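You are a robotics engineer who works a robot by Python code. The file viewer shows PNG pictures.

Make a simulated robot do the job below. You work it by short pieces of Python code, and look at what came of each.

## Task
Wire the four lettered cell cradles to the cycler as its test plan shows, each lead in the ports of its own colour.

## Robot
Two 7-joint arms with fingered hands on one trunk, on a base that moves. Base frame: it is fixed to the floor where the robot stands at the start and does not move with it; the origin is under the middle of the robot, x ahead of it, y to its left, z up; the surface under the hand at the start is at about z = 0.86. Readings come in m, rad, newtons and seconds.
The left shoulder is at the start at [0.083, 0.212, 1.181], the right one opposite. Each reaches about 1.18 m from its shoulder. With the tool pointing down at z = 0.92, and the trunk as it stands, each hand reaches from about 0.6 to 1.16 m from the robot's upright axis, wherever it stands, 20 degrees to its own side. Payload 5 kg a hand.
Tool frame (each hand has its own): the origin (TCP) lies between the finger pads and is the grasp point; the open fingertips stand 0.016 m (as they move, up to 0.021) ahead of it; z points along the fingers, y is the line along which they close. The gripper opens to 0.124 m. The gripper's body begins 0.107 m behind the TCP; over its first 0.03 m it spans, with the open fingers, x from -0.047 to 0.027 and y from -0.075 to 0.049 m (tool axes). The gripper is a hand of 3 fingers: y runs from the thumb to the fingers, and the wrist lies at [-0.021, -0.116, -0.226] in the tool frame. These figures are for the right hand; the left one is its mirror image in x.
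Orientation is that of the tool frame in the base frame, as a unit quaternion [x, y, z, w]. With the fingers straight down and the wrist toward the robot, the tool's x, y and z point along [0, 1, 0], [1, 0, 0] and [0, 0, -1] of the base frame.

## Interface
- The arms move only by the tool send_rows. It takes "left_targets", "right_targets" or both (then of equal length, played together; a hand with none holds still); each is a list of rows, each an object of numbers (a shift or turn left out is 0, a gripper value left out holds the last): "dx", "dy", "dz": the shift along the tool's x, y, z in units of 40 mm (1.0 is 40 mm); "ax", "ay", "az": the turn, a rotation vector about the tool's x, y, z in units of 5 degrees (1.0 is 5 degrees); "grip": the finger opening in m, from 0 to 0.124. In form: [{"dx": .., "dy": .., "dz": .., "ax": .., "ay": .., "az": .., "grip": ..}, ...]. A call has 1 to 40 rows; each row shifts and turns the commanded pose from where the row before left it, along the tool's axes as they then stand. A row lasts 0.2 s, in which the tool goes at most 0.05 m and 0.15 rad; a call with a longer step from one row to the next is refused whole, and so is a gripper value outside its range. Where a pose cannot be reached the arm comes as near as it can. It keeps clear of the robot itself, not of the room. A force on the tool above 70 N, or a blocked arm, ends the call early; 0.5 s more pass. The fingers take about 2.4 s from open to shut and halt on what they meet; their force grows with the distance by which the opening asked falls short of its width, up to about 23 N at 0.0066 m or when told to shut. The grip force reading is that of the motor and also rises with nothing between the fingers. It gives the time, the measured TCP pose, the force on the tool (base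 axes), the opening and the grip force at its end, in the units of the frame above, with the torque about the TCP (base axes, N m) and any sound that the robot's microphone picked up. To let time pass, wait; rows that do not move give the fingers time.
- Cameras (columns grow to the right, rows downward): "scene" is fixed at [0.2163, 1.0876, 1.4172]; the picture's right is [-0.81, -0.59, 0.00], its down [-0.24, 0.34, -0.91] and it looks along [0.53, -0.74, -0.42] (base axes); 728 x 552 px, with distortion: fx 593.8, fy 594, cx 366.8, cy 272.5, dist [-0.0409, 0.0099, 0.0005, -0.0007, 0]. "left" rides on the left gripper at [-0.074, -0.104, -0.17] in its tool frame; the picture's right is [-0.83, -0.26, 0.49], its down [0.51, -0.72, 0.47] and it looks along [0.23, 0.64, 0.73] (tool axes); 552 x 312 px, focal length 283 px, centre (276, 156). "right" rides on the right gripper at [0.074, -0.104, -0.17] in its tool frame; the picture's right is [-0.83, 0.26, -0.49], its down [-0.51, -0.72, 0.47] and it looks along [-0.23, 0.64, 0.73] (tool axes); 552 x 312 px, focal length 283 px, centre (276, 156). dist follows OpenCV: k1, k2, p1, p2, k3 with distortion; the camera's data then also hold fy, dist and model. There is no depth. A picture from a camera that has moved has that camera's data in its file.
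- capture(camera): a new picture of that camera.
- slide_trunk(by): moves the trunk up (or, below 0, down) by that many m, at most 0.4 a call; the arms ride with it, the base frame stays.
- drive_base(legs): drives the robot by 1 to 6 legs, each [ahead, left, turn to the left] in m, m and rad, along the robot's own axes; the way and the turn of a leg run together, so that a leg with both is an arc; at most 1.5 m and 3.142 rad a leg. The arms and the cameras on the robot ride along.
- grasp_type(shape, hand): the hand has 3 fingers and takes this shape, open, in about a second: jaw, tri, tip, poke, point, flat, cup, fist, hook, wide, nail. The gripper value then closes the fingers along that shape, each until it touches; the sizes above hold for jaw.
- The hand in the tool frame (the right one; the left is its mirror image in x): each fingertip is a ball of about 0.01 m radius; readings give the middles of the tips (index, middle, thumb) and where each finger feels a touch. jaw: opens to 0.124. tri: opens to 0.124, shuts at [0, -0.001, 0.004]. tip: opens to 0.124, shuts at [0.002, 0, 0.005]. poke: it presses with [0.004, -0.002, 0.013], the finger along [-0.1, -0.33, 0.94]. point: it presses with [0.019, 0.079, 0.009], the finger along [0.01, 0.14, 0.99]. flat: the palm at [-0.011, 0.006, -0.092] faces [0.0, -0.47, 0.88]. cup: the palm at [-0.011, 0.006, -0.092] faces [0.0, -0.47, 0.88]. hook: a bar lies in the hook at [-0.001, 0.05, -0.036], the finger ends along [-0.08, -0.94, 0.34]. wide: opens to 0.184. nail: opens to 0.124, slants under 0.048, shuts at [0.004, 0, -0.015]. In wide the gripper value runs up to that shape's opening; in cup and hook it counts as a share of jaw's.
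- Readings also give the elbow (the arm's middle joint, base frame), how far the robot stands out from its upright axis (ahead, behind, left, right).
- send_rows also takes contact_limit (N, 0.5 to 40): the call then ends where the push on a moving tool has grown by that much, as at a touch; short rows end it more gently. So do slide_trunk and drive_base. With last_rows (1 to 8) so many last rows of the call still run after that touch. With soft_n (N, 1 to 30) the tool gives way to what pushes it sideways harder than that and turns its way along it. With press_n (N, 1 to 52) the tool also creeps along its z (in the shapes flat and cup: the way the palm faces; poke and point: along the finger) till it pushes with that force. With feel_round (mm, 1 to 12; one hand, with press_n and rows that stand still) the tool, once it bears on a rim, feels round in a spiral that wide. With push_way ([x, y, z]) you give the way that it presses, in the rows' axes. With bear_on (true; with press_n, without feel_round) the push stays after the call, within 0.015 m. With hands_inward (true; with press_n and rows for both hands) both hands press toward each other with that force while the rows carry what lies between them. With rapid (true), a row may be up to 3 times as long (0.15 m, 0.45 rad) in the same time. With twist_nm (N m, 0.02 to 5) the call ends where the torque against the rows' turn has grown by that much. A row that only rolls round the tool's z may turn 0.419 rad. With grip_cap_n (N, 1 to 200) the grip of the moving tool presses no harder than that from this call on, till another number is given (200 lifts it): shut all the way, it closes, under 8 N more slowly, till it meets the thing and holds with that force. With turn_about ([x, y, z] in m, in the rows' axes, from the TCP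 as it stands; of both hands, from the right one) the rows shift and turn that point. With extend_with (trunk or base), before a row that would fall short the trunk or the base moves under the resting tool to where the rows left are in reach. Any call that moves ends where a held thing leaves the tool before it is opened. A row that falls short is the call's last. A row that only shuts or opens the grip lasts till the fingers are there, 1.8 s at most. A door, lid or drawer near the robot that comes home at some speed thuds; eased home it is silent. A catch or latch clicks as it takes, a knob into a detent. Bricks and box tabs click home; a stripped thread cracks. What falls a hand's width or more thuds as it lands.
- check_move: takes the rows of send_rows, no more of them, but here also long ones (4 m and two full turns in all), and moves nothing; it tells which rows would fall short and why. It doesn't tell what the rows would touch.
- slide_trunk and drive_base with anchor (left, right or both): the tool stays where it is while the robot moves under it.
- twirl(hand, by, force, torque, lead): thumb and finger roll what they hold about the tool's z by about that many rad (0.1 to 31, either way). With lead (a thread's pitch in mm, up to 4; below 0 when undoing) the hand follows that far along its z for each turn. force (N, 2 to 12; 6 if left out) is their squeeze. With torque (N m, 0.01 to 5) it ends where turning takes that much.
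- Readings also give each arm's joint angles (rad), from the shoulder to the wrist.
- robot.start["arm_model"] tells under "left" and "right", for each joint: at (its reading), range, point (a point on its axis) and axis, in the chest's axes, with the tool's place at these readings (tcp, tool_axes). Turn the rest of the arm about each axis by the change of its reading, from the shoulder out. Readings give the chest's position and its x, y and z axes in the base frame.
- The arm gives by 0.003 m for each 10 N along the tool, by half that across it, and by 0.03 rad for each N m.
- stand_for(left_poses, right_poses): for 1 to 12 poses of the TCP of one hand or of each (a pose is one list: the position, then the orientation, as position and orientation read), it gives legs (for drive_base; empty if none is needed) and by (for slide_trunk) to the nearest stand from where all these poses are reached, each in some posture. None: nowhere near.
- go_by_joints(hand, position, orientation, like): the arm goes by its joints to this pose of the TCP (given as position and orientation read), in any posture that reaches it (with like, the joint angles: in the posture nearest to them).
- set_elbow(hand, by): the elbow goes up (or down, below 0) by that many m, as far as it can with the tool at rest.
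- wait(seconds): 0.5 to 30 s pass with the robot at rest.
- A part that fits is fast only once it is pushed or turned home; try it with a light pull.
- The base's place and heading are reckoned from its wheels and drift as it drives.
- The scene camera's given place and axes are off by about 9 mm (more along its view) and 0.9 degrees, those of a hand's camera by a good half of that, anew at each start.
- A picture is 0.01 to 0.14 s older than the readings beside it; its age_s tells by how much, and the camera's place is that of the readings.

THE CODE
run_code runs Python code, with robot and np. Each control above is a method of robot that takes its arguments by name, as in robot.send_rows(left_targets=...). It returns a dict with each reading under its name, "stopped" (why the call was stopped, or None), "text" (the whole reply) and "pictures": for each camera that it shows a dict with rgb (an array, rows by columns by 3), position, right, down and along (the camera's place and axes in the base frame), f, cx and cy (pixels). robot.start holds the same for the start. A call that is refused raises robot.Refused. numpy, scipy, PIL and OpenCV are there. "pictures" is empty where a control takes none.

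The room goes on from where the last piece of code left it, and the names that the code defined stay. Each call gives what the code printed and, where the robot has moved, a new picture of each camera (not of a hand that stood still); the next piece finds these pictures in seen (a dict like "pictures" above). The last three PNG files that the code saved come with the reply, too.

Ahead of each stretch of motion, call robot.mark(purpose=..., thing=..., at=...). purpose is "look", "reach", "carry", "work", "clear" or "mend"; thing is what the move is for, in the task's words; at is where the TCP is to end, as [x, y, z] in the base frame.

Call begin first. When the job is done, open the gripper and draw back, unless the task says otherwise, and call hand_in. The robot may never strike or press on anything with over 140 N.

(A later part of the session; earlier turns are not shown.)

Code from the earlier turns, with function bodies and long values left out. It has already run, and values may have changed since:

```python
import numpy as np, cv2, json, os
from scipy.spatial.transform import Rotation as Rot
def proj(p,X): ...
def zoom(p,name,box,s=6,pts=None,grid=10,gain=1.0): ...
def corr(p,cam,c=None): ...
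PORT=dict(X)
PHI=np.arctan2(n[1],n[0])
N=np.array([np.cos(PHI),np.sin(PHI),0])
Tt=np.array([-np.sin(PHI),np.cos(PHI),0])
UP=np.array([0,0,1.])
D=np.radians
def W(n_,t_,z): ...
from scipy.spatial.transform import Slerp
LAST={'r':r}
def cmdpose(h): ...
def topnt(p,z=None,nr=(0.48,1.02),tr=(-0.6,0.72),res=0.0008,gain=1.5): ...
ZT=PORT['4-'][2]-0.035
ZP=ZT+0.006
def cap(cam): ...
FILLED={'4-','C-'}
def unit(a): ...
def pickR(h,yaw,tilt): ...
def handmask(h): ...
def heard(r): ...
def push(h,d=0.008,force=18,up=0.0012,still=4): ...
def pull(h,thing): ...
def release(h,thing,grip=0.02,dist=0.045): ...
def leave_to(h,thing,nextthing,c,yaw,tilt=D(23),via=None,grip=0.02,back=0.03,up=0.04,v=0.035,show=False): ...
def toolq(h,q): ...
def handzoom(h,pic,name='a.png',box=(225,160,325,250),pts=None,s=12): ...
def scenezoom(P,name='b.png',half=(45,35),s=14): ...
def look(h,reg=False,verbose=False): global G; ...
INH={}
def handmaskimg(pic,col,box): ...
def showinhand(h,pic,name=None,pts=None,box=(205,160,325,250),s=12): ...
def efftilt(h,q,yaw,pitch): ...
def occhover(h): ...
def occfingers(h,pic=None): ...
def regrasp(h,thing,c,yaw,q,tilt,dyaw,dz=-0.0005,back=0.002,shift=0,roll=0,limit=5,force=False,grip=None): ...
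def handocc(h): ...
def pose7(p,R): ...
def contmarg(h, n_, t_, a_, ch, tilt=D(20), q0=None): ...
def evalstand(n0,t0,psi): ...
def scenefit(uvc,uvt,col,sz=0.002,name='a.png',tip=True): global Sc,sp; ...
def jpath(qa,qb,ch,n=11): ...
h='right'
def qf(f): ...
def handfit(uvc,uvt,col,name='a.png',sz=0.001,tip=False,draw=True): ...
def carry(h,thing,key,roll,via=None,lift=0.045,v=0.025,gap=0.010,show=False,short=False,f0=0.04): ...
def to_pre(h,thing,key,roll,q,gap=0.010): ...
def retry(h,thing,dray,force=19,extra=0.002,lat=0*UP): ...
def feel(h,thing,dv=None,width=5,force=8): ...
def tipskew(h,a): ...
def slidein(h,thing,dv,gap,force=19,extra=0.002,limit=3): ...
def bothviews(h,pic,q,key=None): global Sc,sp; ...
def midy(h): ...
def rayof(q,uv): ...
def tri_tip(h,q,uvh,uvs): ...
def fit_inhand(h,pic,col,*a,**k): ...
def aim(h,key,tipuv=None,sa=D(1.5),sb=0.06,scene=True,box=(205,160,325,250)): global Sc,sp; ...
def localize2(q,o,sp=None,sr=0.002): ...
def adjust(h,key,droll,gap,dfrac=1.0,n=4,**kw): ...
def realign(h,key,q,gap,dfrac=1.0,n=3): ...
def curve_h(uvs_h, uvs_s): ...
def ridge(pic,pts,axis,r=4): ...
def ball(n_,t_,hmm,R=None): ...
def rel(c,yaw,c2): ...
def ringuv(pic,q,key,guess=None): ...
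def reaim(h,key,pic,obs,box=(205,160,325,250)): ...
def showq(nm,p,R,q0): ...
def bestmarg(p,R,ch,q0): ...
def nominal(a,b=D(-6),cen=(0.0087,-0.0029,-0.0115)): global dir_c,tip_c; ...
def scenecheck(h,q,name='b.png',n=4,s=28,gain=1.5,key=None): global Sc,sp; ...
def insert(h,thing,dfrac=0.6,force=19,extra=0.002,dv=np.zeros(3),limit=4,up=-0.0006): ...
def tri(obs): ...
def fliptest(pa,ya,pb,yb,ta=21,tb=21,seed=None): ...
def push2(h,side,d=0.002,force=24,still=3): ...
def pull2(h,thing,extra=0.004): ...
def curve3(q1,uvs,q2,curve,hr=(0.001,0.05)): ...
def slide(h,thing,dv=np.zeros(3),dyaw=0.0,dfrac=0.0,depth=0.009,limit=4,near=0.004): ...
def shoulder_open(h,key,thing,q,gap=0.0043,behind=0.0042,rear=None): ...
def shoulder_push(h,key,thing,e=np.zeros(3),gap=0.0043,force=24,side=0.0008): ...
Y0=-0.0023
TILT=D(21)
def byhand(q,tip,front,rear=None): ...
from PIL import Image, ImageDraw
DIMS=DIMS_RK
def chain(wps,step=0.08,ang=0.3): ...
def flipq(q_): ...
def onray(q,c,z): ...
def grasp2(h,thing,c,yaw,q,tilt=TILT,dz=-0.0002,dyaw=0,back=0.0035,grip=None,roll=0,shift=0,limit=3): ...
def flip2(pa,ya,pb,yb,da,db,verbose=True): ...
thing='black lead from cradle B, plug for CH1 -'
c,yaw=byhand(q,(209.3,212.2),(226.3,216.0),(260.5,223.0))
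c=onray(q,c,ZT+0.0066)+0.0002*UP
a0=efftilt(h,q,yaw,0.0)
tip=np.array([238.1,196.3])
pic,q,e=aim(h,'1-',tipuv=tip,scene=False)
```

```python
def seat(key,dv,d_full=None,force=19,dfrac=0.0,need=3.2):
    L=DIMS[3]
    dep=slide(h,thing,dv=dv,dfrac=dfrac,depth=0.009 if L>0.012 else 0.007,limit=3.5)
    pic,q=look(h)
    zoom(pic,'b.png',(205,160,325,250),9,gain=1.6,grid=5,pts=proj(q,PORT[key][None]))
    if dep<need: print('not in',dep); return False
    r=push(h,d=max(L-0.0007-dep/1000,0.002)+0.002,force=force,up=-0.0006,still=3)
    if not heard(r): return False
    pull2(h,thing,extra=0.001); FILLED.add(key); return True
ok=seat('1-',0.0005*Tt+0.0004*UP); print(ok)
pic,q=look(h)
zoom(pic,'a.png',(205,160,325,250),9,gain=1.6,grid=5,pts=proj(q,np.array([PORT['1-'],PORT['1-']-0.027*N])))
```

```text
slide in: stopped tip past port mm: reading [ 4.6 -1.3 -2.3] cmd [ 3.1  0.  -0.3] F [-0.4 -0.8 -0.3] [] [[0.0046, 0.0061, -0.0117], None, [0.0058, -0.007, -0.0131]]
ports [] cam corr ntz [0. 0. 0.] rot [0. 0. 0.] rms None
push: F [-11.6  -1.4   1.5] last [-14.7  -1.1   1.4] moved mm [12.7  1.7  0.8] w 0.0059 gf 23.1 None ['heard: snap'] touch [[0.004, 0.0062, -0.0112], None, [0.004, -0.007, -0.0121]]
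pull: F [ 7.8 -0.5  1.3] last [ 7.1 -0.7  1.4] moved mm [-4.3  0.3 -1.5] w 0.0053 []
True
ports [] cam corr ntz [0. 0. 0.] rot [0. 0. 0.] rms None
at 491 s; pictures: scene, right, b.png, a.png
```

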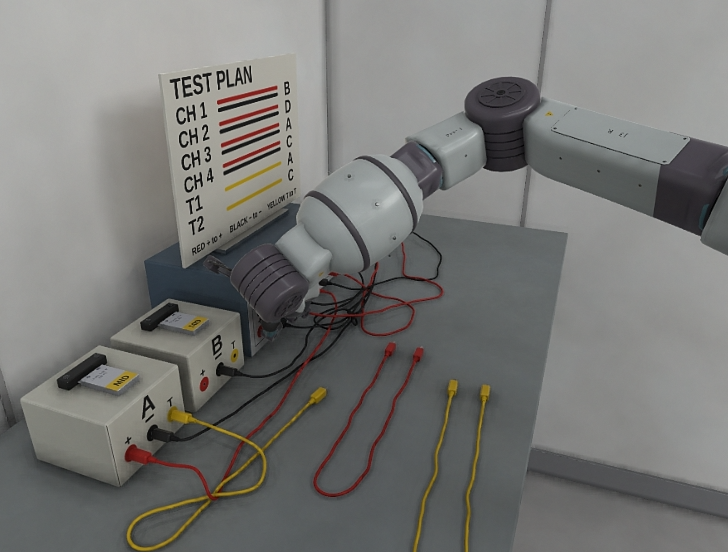

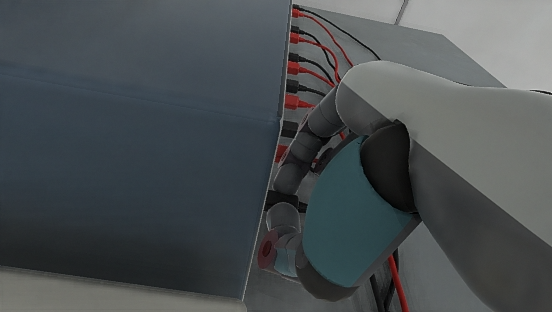

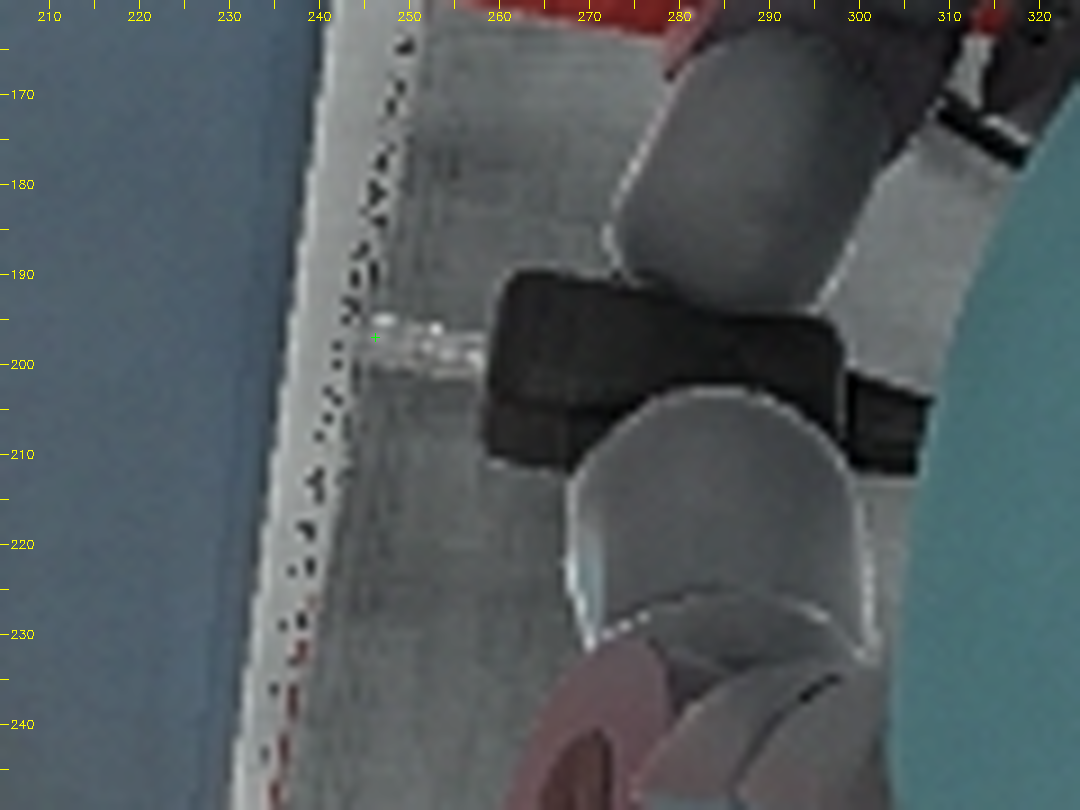

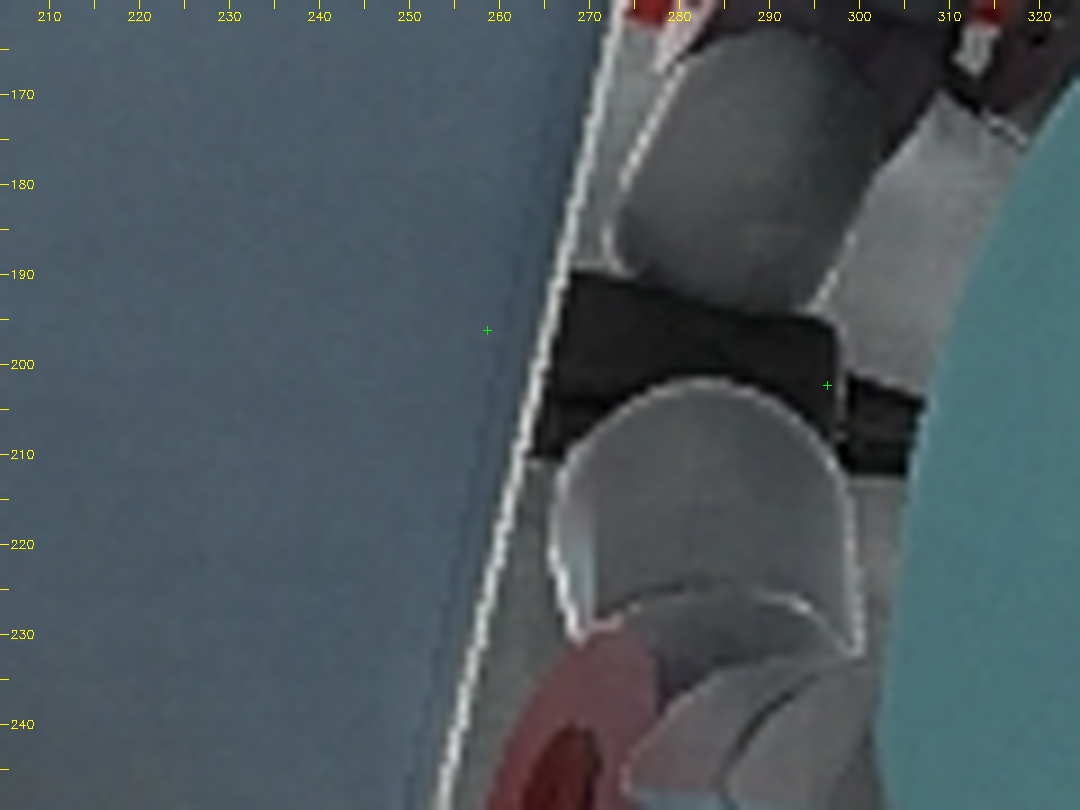

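```python
import types
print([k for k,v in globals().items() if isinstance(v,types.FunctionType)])
sp=cap('scene'); Sc=corr(sp,'scene')
ra=scenefit((390,349),(394,341.5),'r',name='a.png'); rb=scenefit((418,353.5),(421.5,346),'r',name='b.png')
print(rel(ra[0],ra[1],rb[0]),'|',rel(rb[0],rb[1],ra[0]))
Image.fromarray(topnt(sp,nr=(0.5,1.0),tr=(-0.45,0.72),res=0.0008)).save('c.png')
```

```text
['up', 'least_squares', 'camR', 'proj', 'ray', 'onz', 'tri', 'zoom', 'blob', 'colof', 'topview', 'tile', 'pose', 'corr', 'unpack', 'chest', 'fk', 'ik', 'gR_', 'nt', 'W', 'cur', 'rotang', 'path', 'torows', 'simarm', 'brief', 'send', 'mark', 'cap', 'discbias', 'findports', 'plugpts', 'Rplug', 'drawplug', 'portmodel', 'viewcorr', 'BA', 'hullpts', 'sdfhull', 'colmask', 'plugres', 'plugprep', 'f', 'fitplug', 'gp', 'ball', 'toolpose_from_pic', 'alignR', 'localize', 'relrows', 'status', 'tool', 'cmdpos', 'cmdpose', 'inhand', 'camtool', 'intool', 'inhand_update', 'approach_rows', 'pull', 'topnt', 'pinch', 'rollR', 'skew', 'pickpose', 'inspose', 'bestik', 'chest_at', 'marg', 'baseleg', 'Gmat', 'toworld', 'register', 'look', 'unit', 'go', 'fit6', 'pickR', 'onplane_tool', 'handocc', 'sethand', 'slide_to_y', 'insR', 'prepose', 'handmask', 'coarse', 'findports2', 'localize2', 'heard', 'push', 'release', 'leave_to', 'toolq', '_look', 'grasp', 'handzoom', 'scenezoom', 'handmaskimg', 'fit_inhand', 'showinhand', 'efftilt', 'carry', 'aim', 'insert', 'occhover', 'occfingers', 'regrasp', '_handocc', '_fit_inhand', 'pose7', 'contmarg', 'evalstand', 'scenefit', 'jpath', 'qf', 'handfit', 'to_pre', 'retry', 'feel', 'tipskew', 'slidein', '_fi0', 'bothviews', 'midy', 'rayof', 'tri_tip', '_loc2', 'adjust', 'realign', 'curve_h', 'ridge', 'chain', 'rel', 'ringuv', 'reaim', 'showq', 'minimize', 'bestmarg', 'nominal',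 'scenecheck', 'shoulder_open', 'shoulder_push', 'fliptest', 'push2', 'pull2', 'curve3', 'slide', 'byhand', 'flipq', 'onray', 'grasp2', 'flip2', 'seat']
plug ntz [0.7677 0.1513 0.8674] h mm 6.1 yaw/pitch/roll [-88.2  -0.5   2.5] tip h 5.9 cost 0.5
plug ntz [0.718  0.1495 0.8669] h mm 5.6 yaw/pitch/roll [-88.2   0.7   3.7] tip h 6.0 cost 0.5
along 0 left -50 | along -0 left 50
at 491 s; pictures: a.png, b.png, c.png
```

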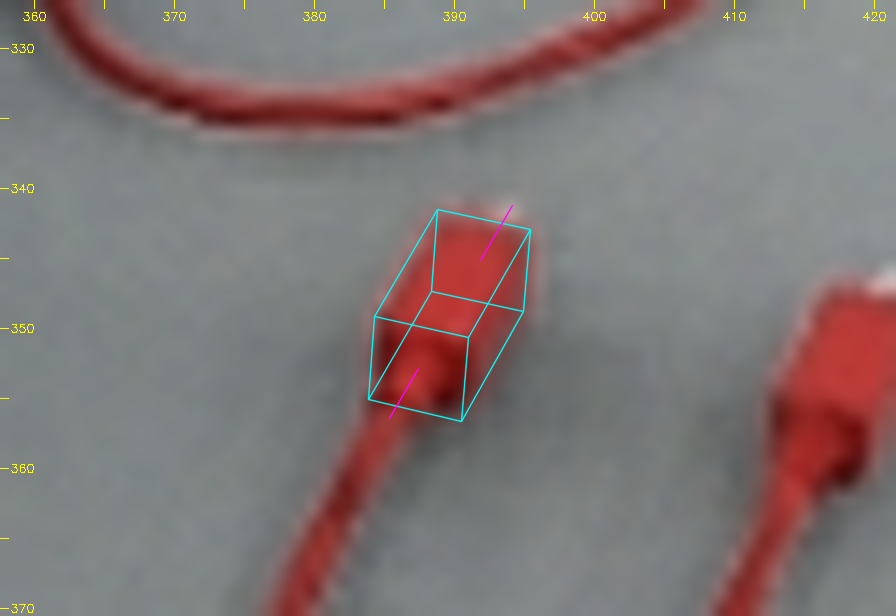

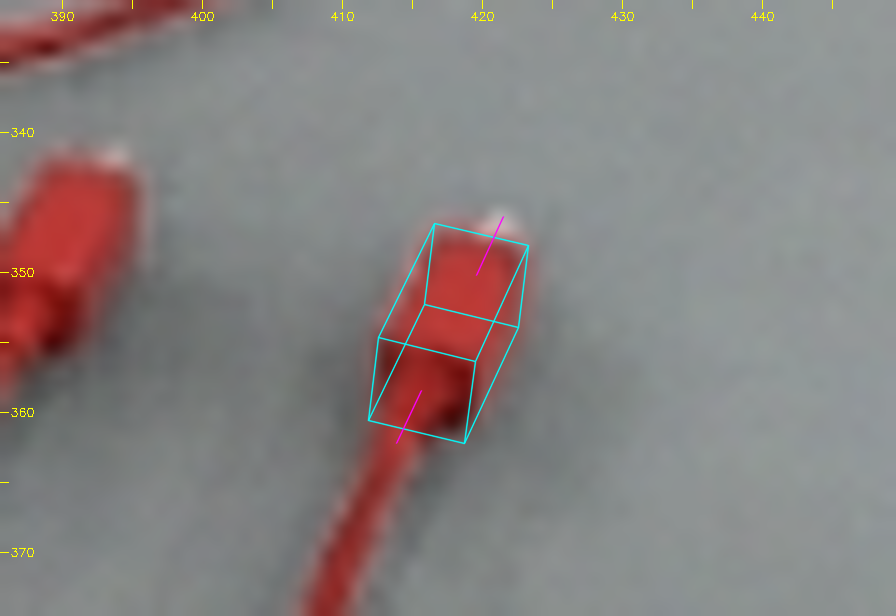

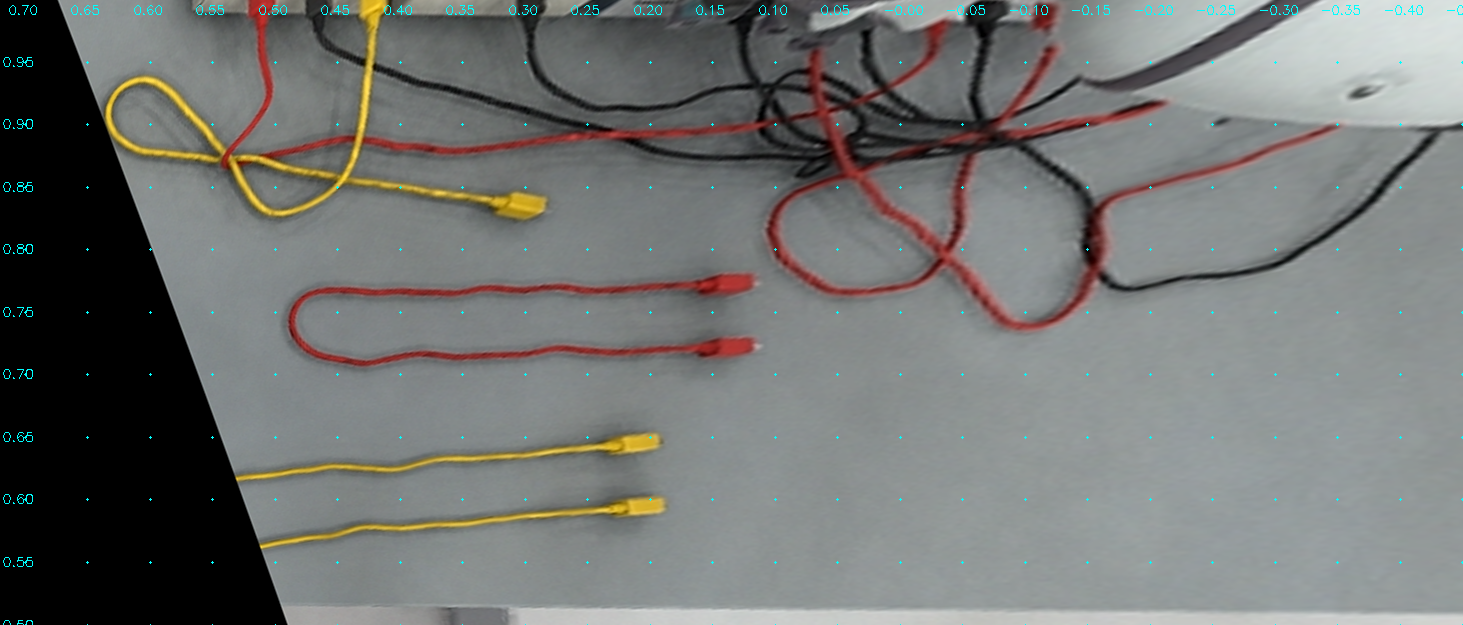

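```python
c,yaw=rb[0].copy(),rb[1]; c[2]=ZP
prev=thing; thing='red lead for cradle B, plug for CH1 +'
DY=D(24)
p0,R0_=cmdpose(h); Rg=pickR(h,yaw+DY,TILT); Rm=Slerp([0,1],Rot.from_matrix([R0_,Rg]))
r=leave_to(h,prev,thing,c,yaw+DY,tilt=TILT,via=[(W(0.83,0.18,0.94),Rm(0.35).as_matrix())],grip=0.02,back=0.025,up=0.035)
pic,q=look(h)
uv=proj(q,np.array([c,c+0.0275*unit(yaw)])); print(uv.round(1))
out=handfit(uv[0],uv[1],'r')
```

```text
t 494.5 stop: None | ntz [0.7034 0.1713 0.8887] F ntz [ 0.3 -0.1 -0.2] M [0.01, 0.0, -0.01] w 0.0209 gf 0.0
   q [2.438, 0.621, -2.183, 1.934, -1.223, 1.792, 0.885] elbow [ 0.57 -0.04  1.29] tips [[0.0047, 0.0203, -0.0147], [-0.0117, -0.0053, -0.0567], [0.003, -0.0208, -0.0174]]
   > right joints allow a turn about the tool's z of: [2.269, -3.665]
ports [] cam corr ntz [0. 0. 0.] rot [0. 0. 0.] rms None
[[244.8 220.8]
 [217.5 202.4]]
plug ntz [0.7194 0.1483 0.8691] h mm 7.8 yaw/pitch/roll [-90.2  -4.6   2.8] tip h 5.6 cost 2.8
at 494 s; pictures: scene, right, a.png
```

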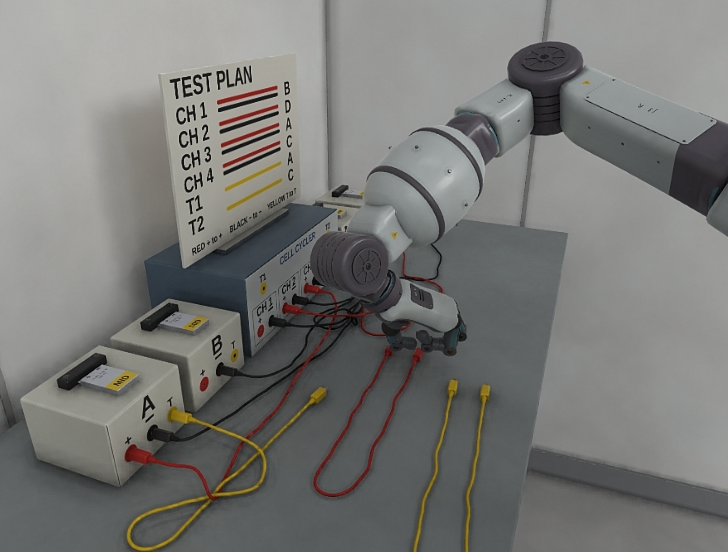

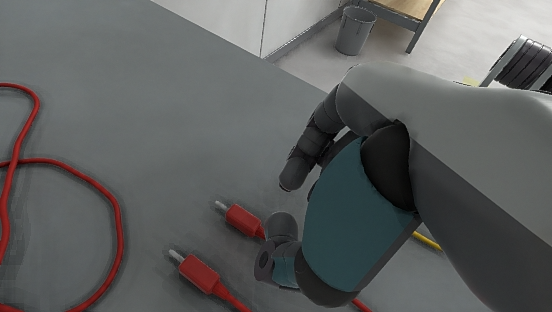

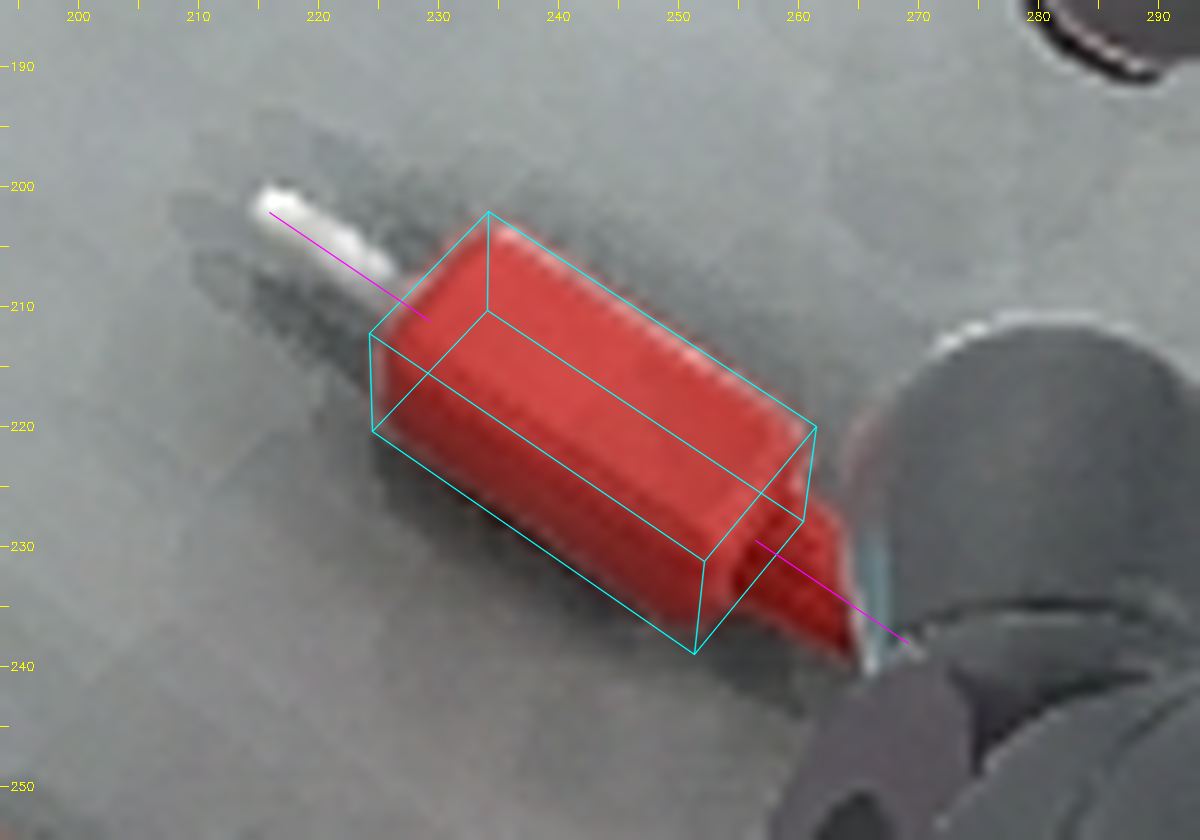

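```python
c=onray(q,out[0],ZT+0.0068); yaw=PHI+D(-88.5)
ok=grasp2(h,thing,c,yaw,q,dyaw=DY,roll=D(3),shift=0.0012)
pic,q=look(h)
zoom(pic,'a.png',(190,160,325,290),8,gain=1.6,grid=5)
zoom(LAST['pre'],'b.png',(190,160,325,290),7,gain=1.6,grid=5)
```

```text
descent: None err mm [0.4 0.9 0.5] F [-0.5 -0.2  1. ] touch [[-0.0029, 0.0228, -0.0062], None, None] elbow [ 0.57 -0.05  1.27]
eased up
closed: w 0.0082 gf 15.3 F [ 0.3 -0.   0.6] touch [[0.0031, 0.0066, -0.0096], None, [0.0006, -0.0066, -0.0131]] tips [[0.0059, 0.0126, -0.0147], [-0.012, -0.0046, -0.0669], [0.0026, -0.0155, -0.0168]]
ports [] cam corr ntz [0. 0. 0.] rot [0. 0. 0.] rms None
at 498 s; pictures: scene, right, a.png, b.png
```

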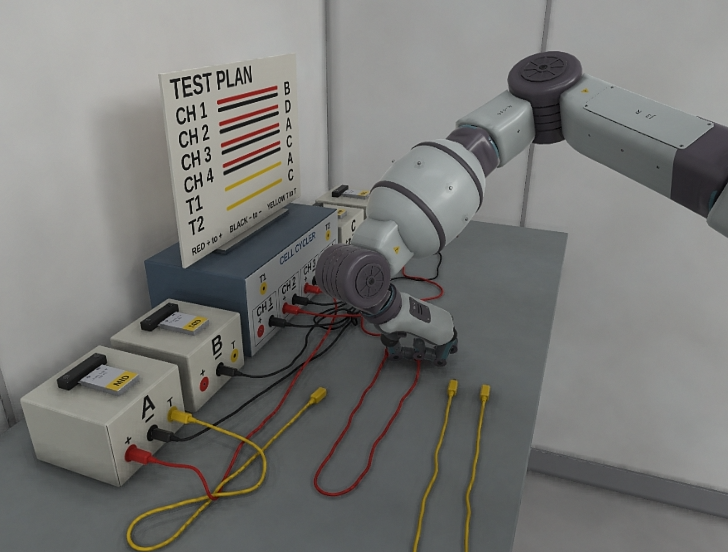

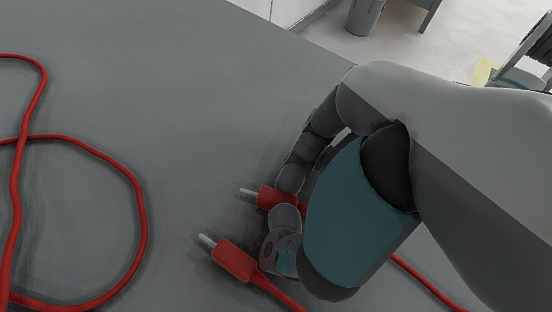

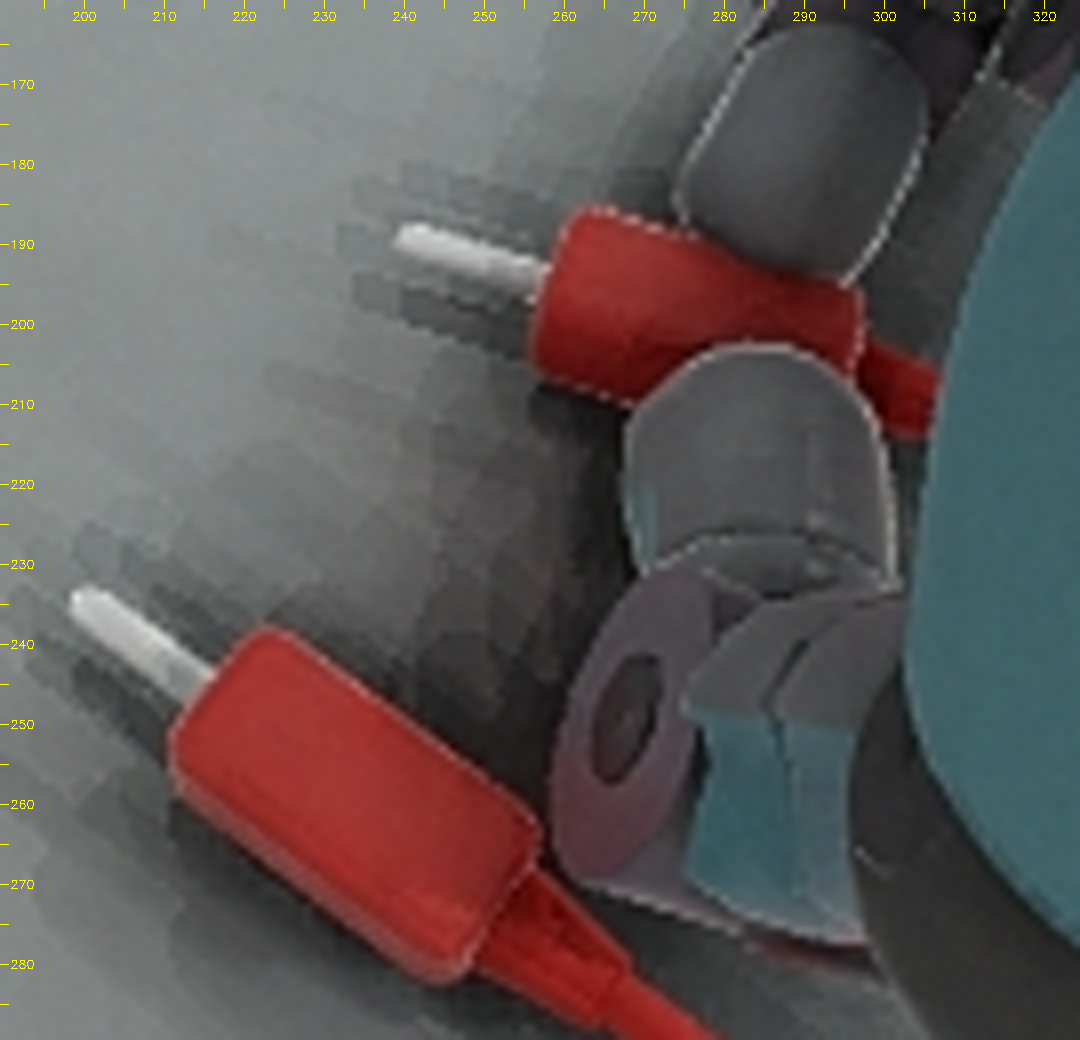

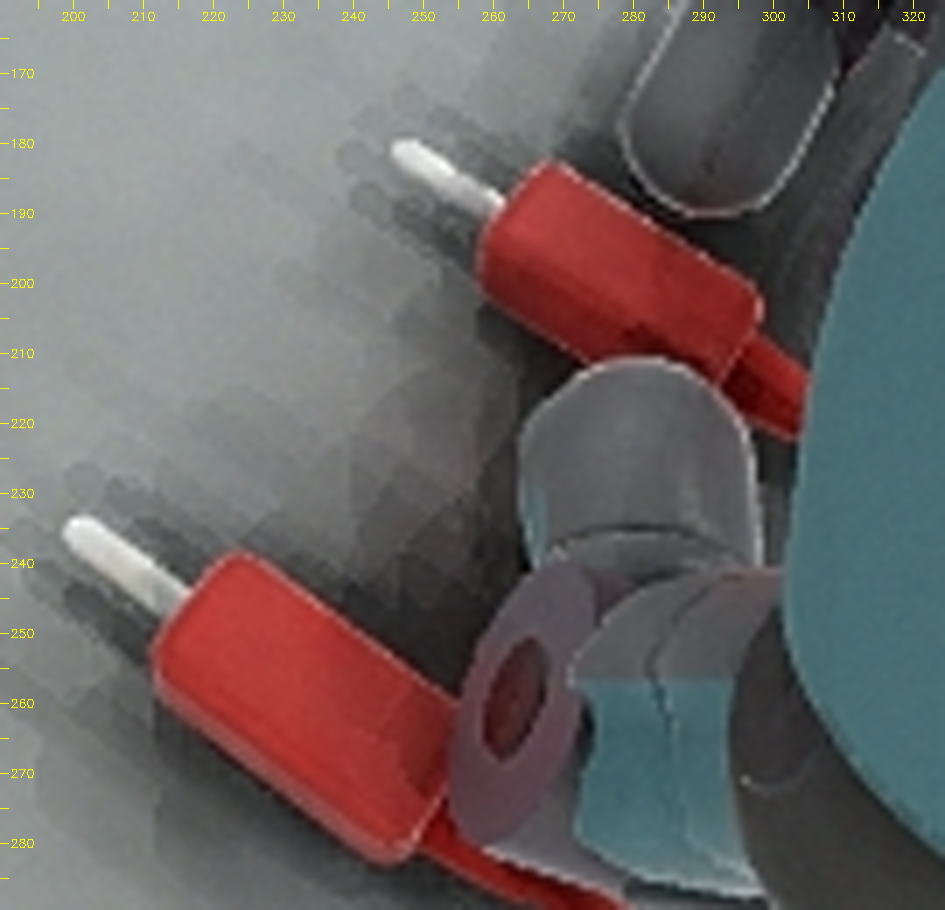

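```python
c_,yaw_=byhand(q,(238.6,188.8),(258.0,195.0),(296.0,206.5))
a0=efftilt(h,q,yaw_,0.0); _,R_=toolq(h,q); b_=np.arcsin(unit(yaw_)@R_[:,1]); print('tilt',np.degrees(a0),'skew',np.degrees(b_),'finger skew',np.degrees(tipskew(h,a0)))
fit_inhand(h,pic,'r',a0,sa=D(1.5),b0=b_,sb=0.06,tipuv=np.array([238.6,188.8]),start=np.array([0.009,Y0,-0.011,a0/50,b_/50,0]))
nominal(a0,b=D(-4))
r=carry(h,thing,'1+',D(-20),via=[(W(0.80,0.20,0.92),0.55)],short=True,lift=0.04,f0=0.06)
pic,q=look(h)
fit_inhand(h,pic,'r',a0,sa=D(1.5),b0=tipskew(h,a0),sb=0.08,start=INH[h]['x'])
showinhand(h,pic,'a.png',box=(205,160,325,250))
print('finger skew',np.degrees(tipskew(h,a0)).round(1))
```

```text
centre [0.7184 0.1474 0.8673] heading -71.0 pin mm 14.7
tilt 21.839577689623553 skew -0.29044511861578337 finger skew -7.79030058647153
in hand: centre [ 10.   -2.4 -11.8] tip [35.8 -2.5 -1.9] tilt/skew/roll [21.  -0.4 -0.8] tip px [238.8 189. ] cost 4.1
t 501.4 stop: None | ntz [0.8991 0.212  0.9097] F ntz [ 0.5 -0.3  0.4] M [0.0, -0.03, 0.02] w 0.0069 gf 23.1
   q [2.505, 0.316, -2.354, 1.808, -1.899, 1.775, -0.101] elbow [0.63 0.08 1.33] tips [[0.0062, 0.0137, -0.014], [-0.0124, -0.0022, -0.07], [0.0019, -0.0152, -0.0168]]
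   > right_touch: [[0.0008, 0.0057, -0.0091], -, [-0.0014, -0.0075, -0.0104]]
   > right joints allow a turn about the tool's z of: [3.491, -2.443]
ports ['T1', 'T2', '1+'] cam corr ntz [ 0.4 -1.6 -0. ] rot [1.8 0.  0.6] rms 0.11
in hand: centre [  9.2  -2.3 -11.1] tip [35.  -2.9 -0.9] tilt/skew/roll [21.5 -1.4 -0.2] tip px [239.1 190.6] cost 5.1
finger skew -9.9
at 501 s; pictures: scene, right, a.png
```

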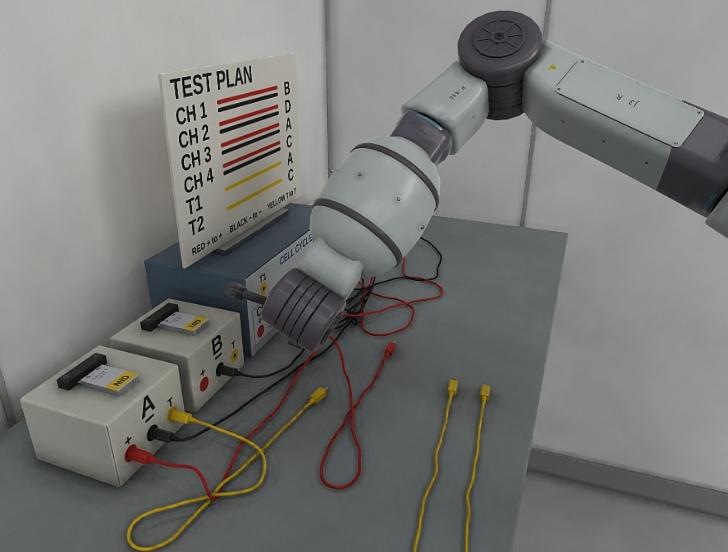

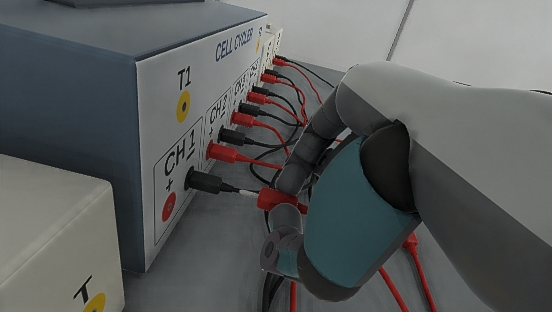

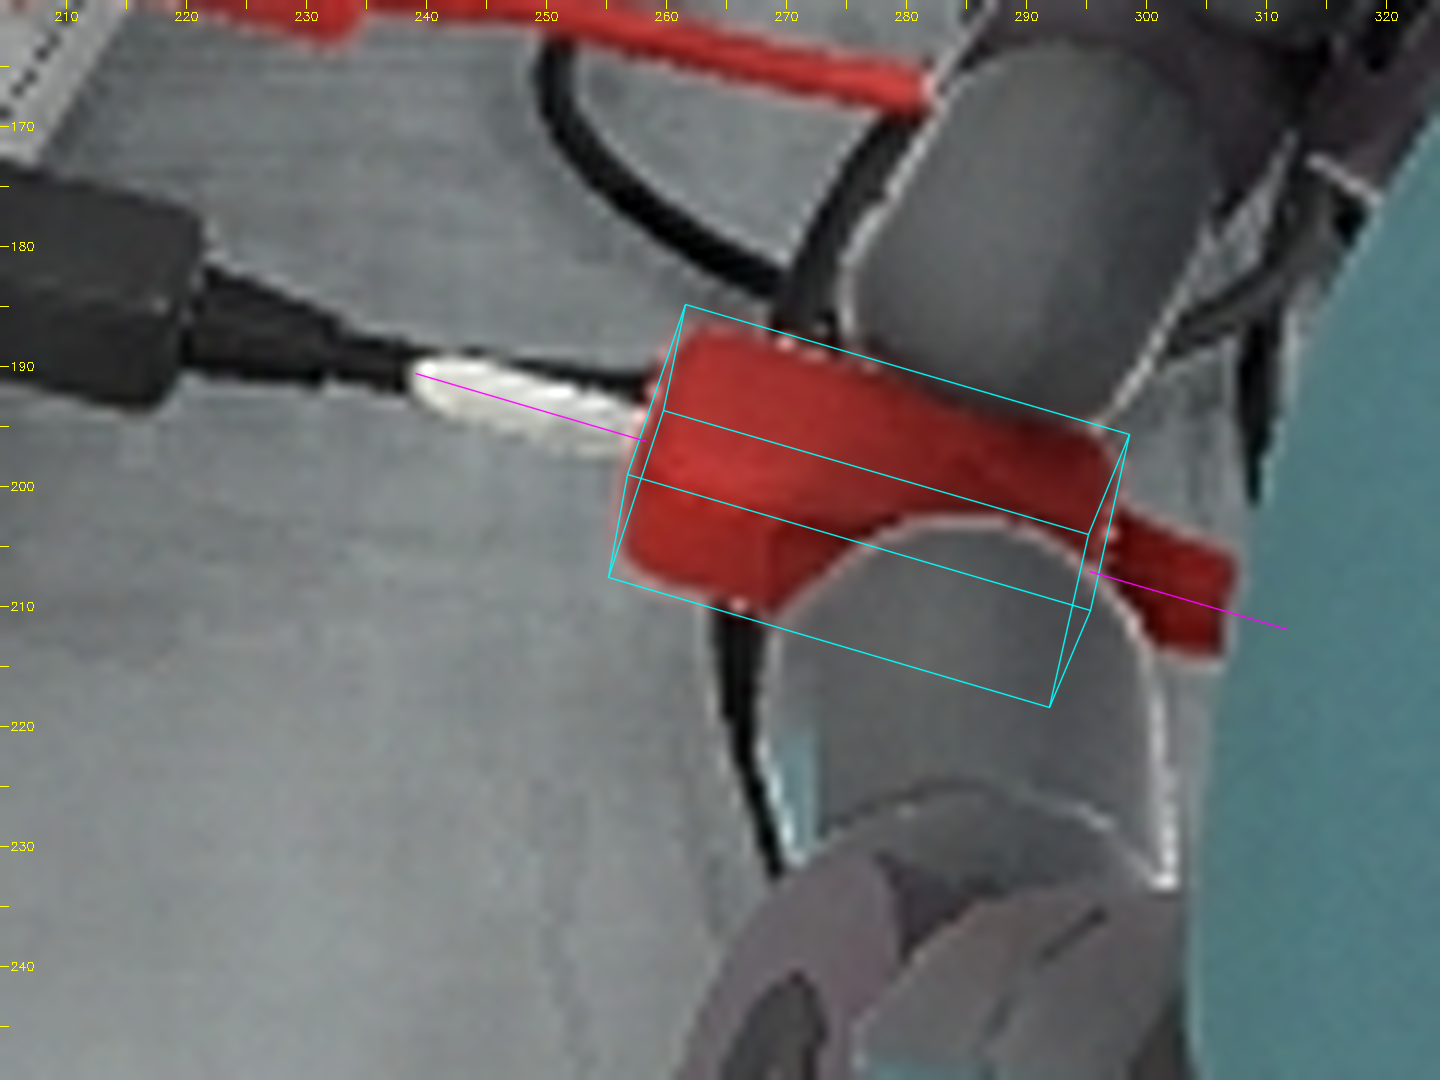

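```python
tip=np.array([238.7,190.7])
fit_inhand(h,pic,'r',a0,sa=D(1.5),b0=D(-3),sb=0.05,tipuv=tip,start=INH[h]['x'])
r=to_pre(h,thing,'1+',D(-20),q,gap=0.009)
pic,q,e=aim(h,'1+',scene=False)
```

```text
in hand: centre [  9.3  -2.3 -11.1] tip [35.2 -3.2 -1.1] tilt/skew/roll [21.2 -1.8 -0.7] tip px [238.9 190.7] cost 4.0
t 503.1 stop: None | ntz [0.9382 0.2143 0.8823] F ntz [-0.2  0.3 -0.1] M [0.0, 0.0, 0.01] w 0.0069 gf 22.9
   q [2.447, 0.279, -2.367, 1.693, -1.948, 1.717, -0.171] elbow [0.64 0.1  1.31] tips [[0.0062, 0.0137, -0.014], [-0.0124, -0.0022, -0.07], [0.0019, -0.0152, -0.0168]]
   > right_touch: [[0.0017, 0.0061, -0.0088], -, [-0.0007, -0.0068, -0.0098]]
   > right joints allow a turn about the tool's z of: [3.665, -2.443]
ports ['T1', '1+'] cam corr ntz [-1.4 -0.9  0.6] rot [-1.7 -0.3 -0.2] rms 0.3
in hand: centre [  9.2  -2.3 -10.9] tip [35.  -2.8 -0.8] tilt/skew/roll [21.4 -1.2 -1.2] tip px [239.1 190.5] cost 2.0
port-tip mm [9.4 0.3 1.2] dir [ 1.    -0.011  0.009] finger skew -9.9
at 503 s; pictures: scene, right, a.png
```

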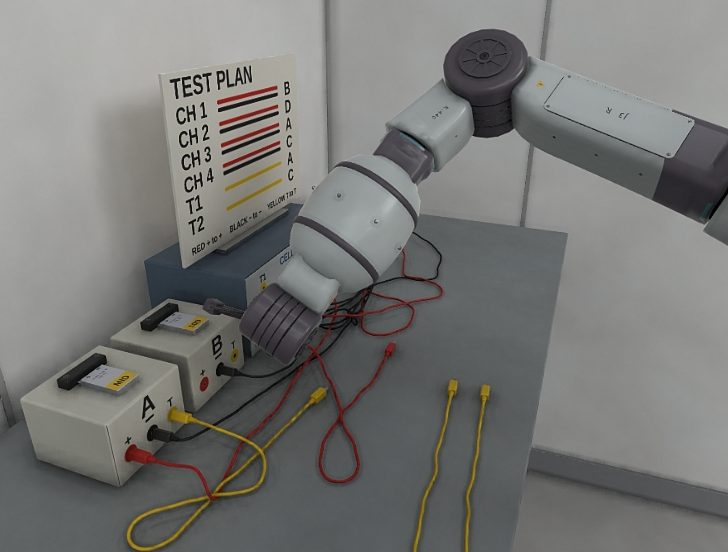

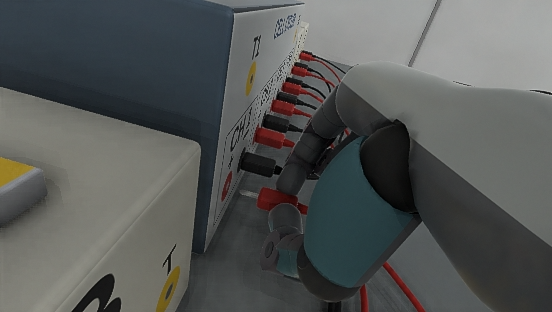

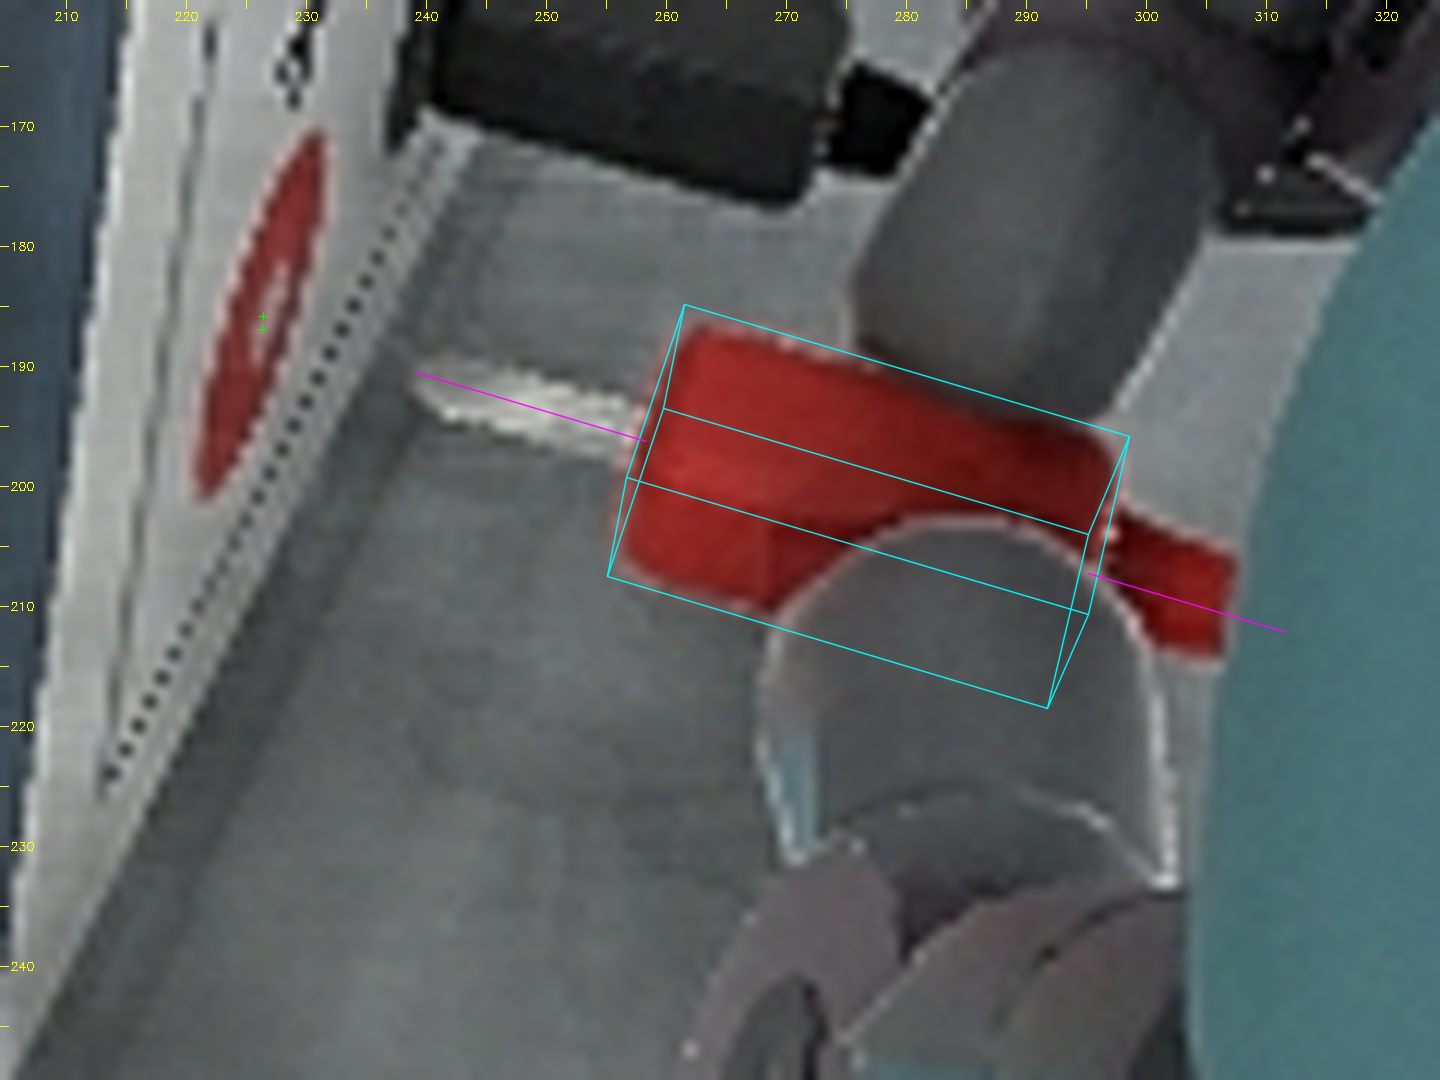

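```python
ok=seat('1+',0.0001*Tt+0.0005*UP); print(ok)
pic,q=look(h)
zoom(pic,'a.png',(205,160,325,250),9,gain=1.6,grid=5,pts=proj(q,np.array([PORT['1+'],PORT['1+']-0.027*N])))
```

```text
slide in: stopped tip past port mm: reading [3.1 1.2 0.5] cmd [ 4.7  0.6 -0.3] F [-0.1  0.3 -0.5] [] [[0.0009, 0.0063, -0.0087], None, [-0.0007, -0.0068, -0.0102]]
ports ['T1'] cam corr ntz [ 0.  -4.4  0.3] rot [-1.3 -0.1 -0. ] rms 0.14
push: F [-14.4   0.   -0.1] last [-15.2   0.5  -1.1] moved mm [10.8 -1.2 -0.8] w 0.0071 gf 23.4 None ['heard: snap'] touch [[0.0006, 0.0067, -0.0086], None, [-0.0016, -0.0065, -0.0099]]
pull: F [ 6.3 -0.   0.2] last [4.2 1.1 0.3] moved mm [-3.9  0.6  0.8] w 0.0061 []
True
ports ['T1'] cam corr ntz [-0.4 -1.7  0.2] rot [-0.9 -0.  -0. ] rms 0.1
at 508 s; pictures: scene, right, b.png, a.png
```

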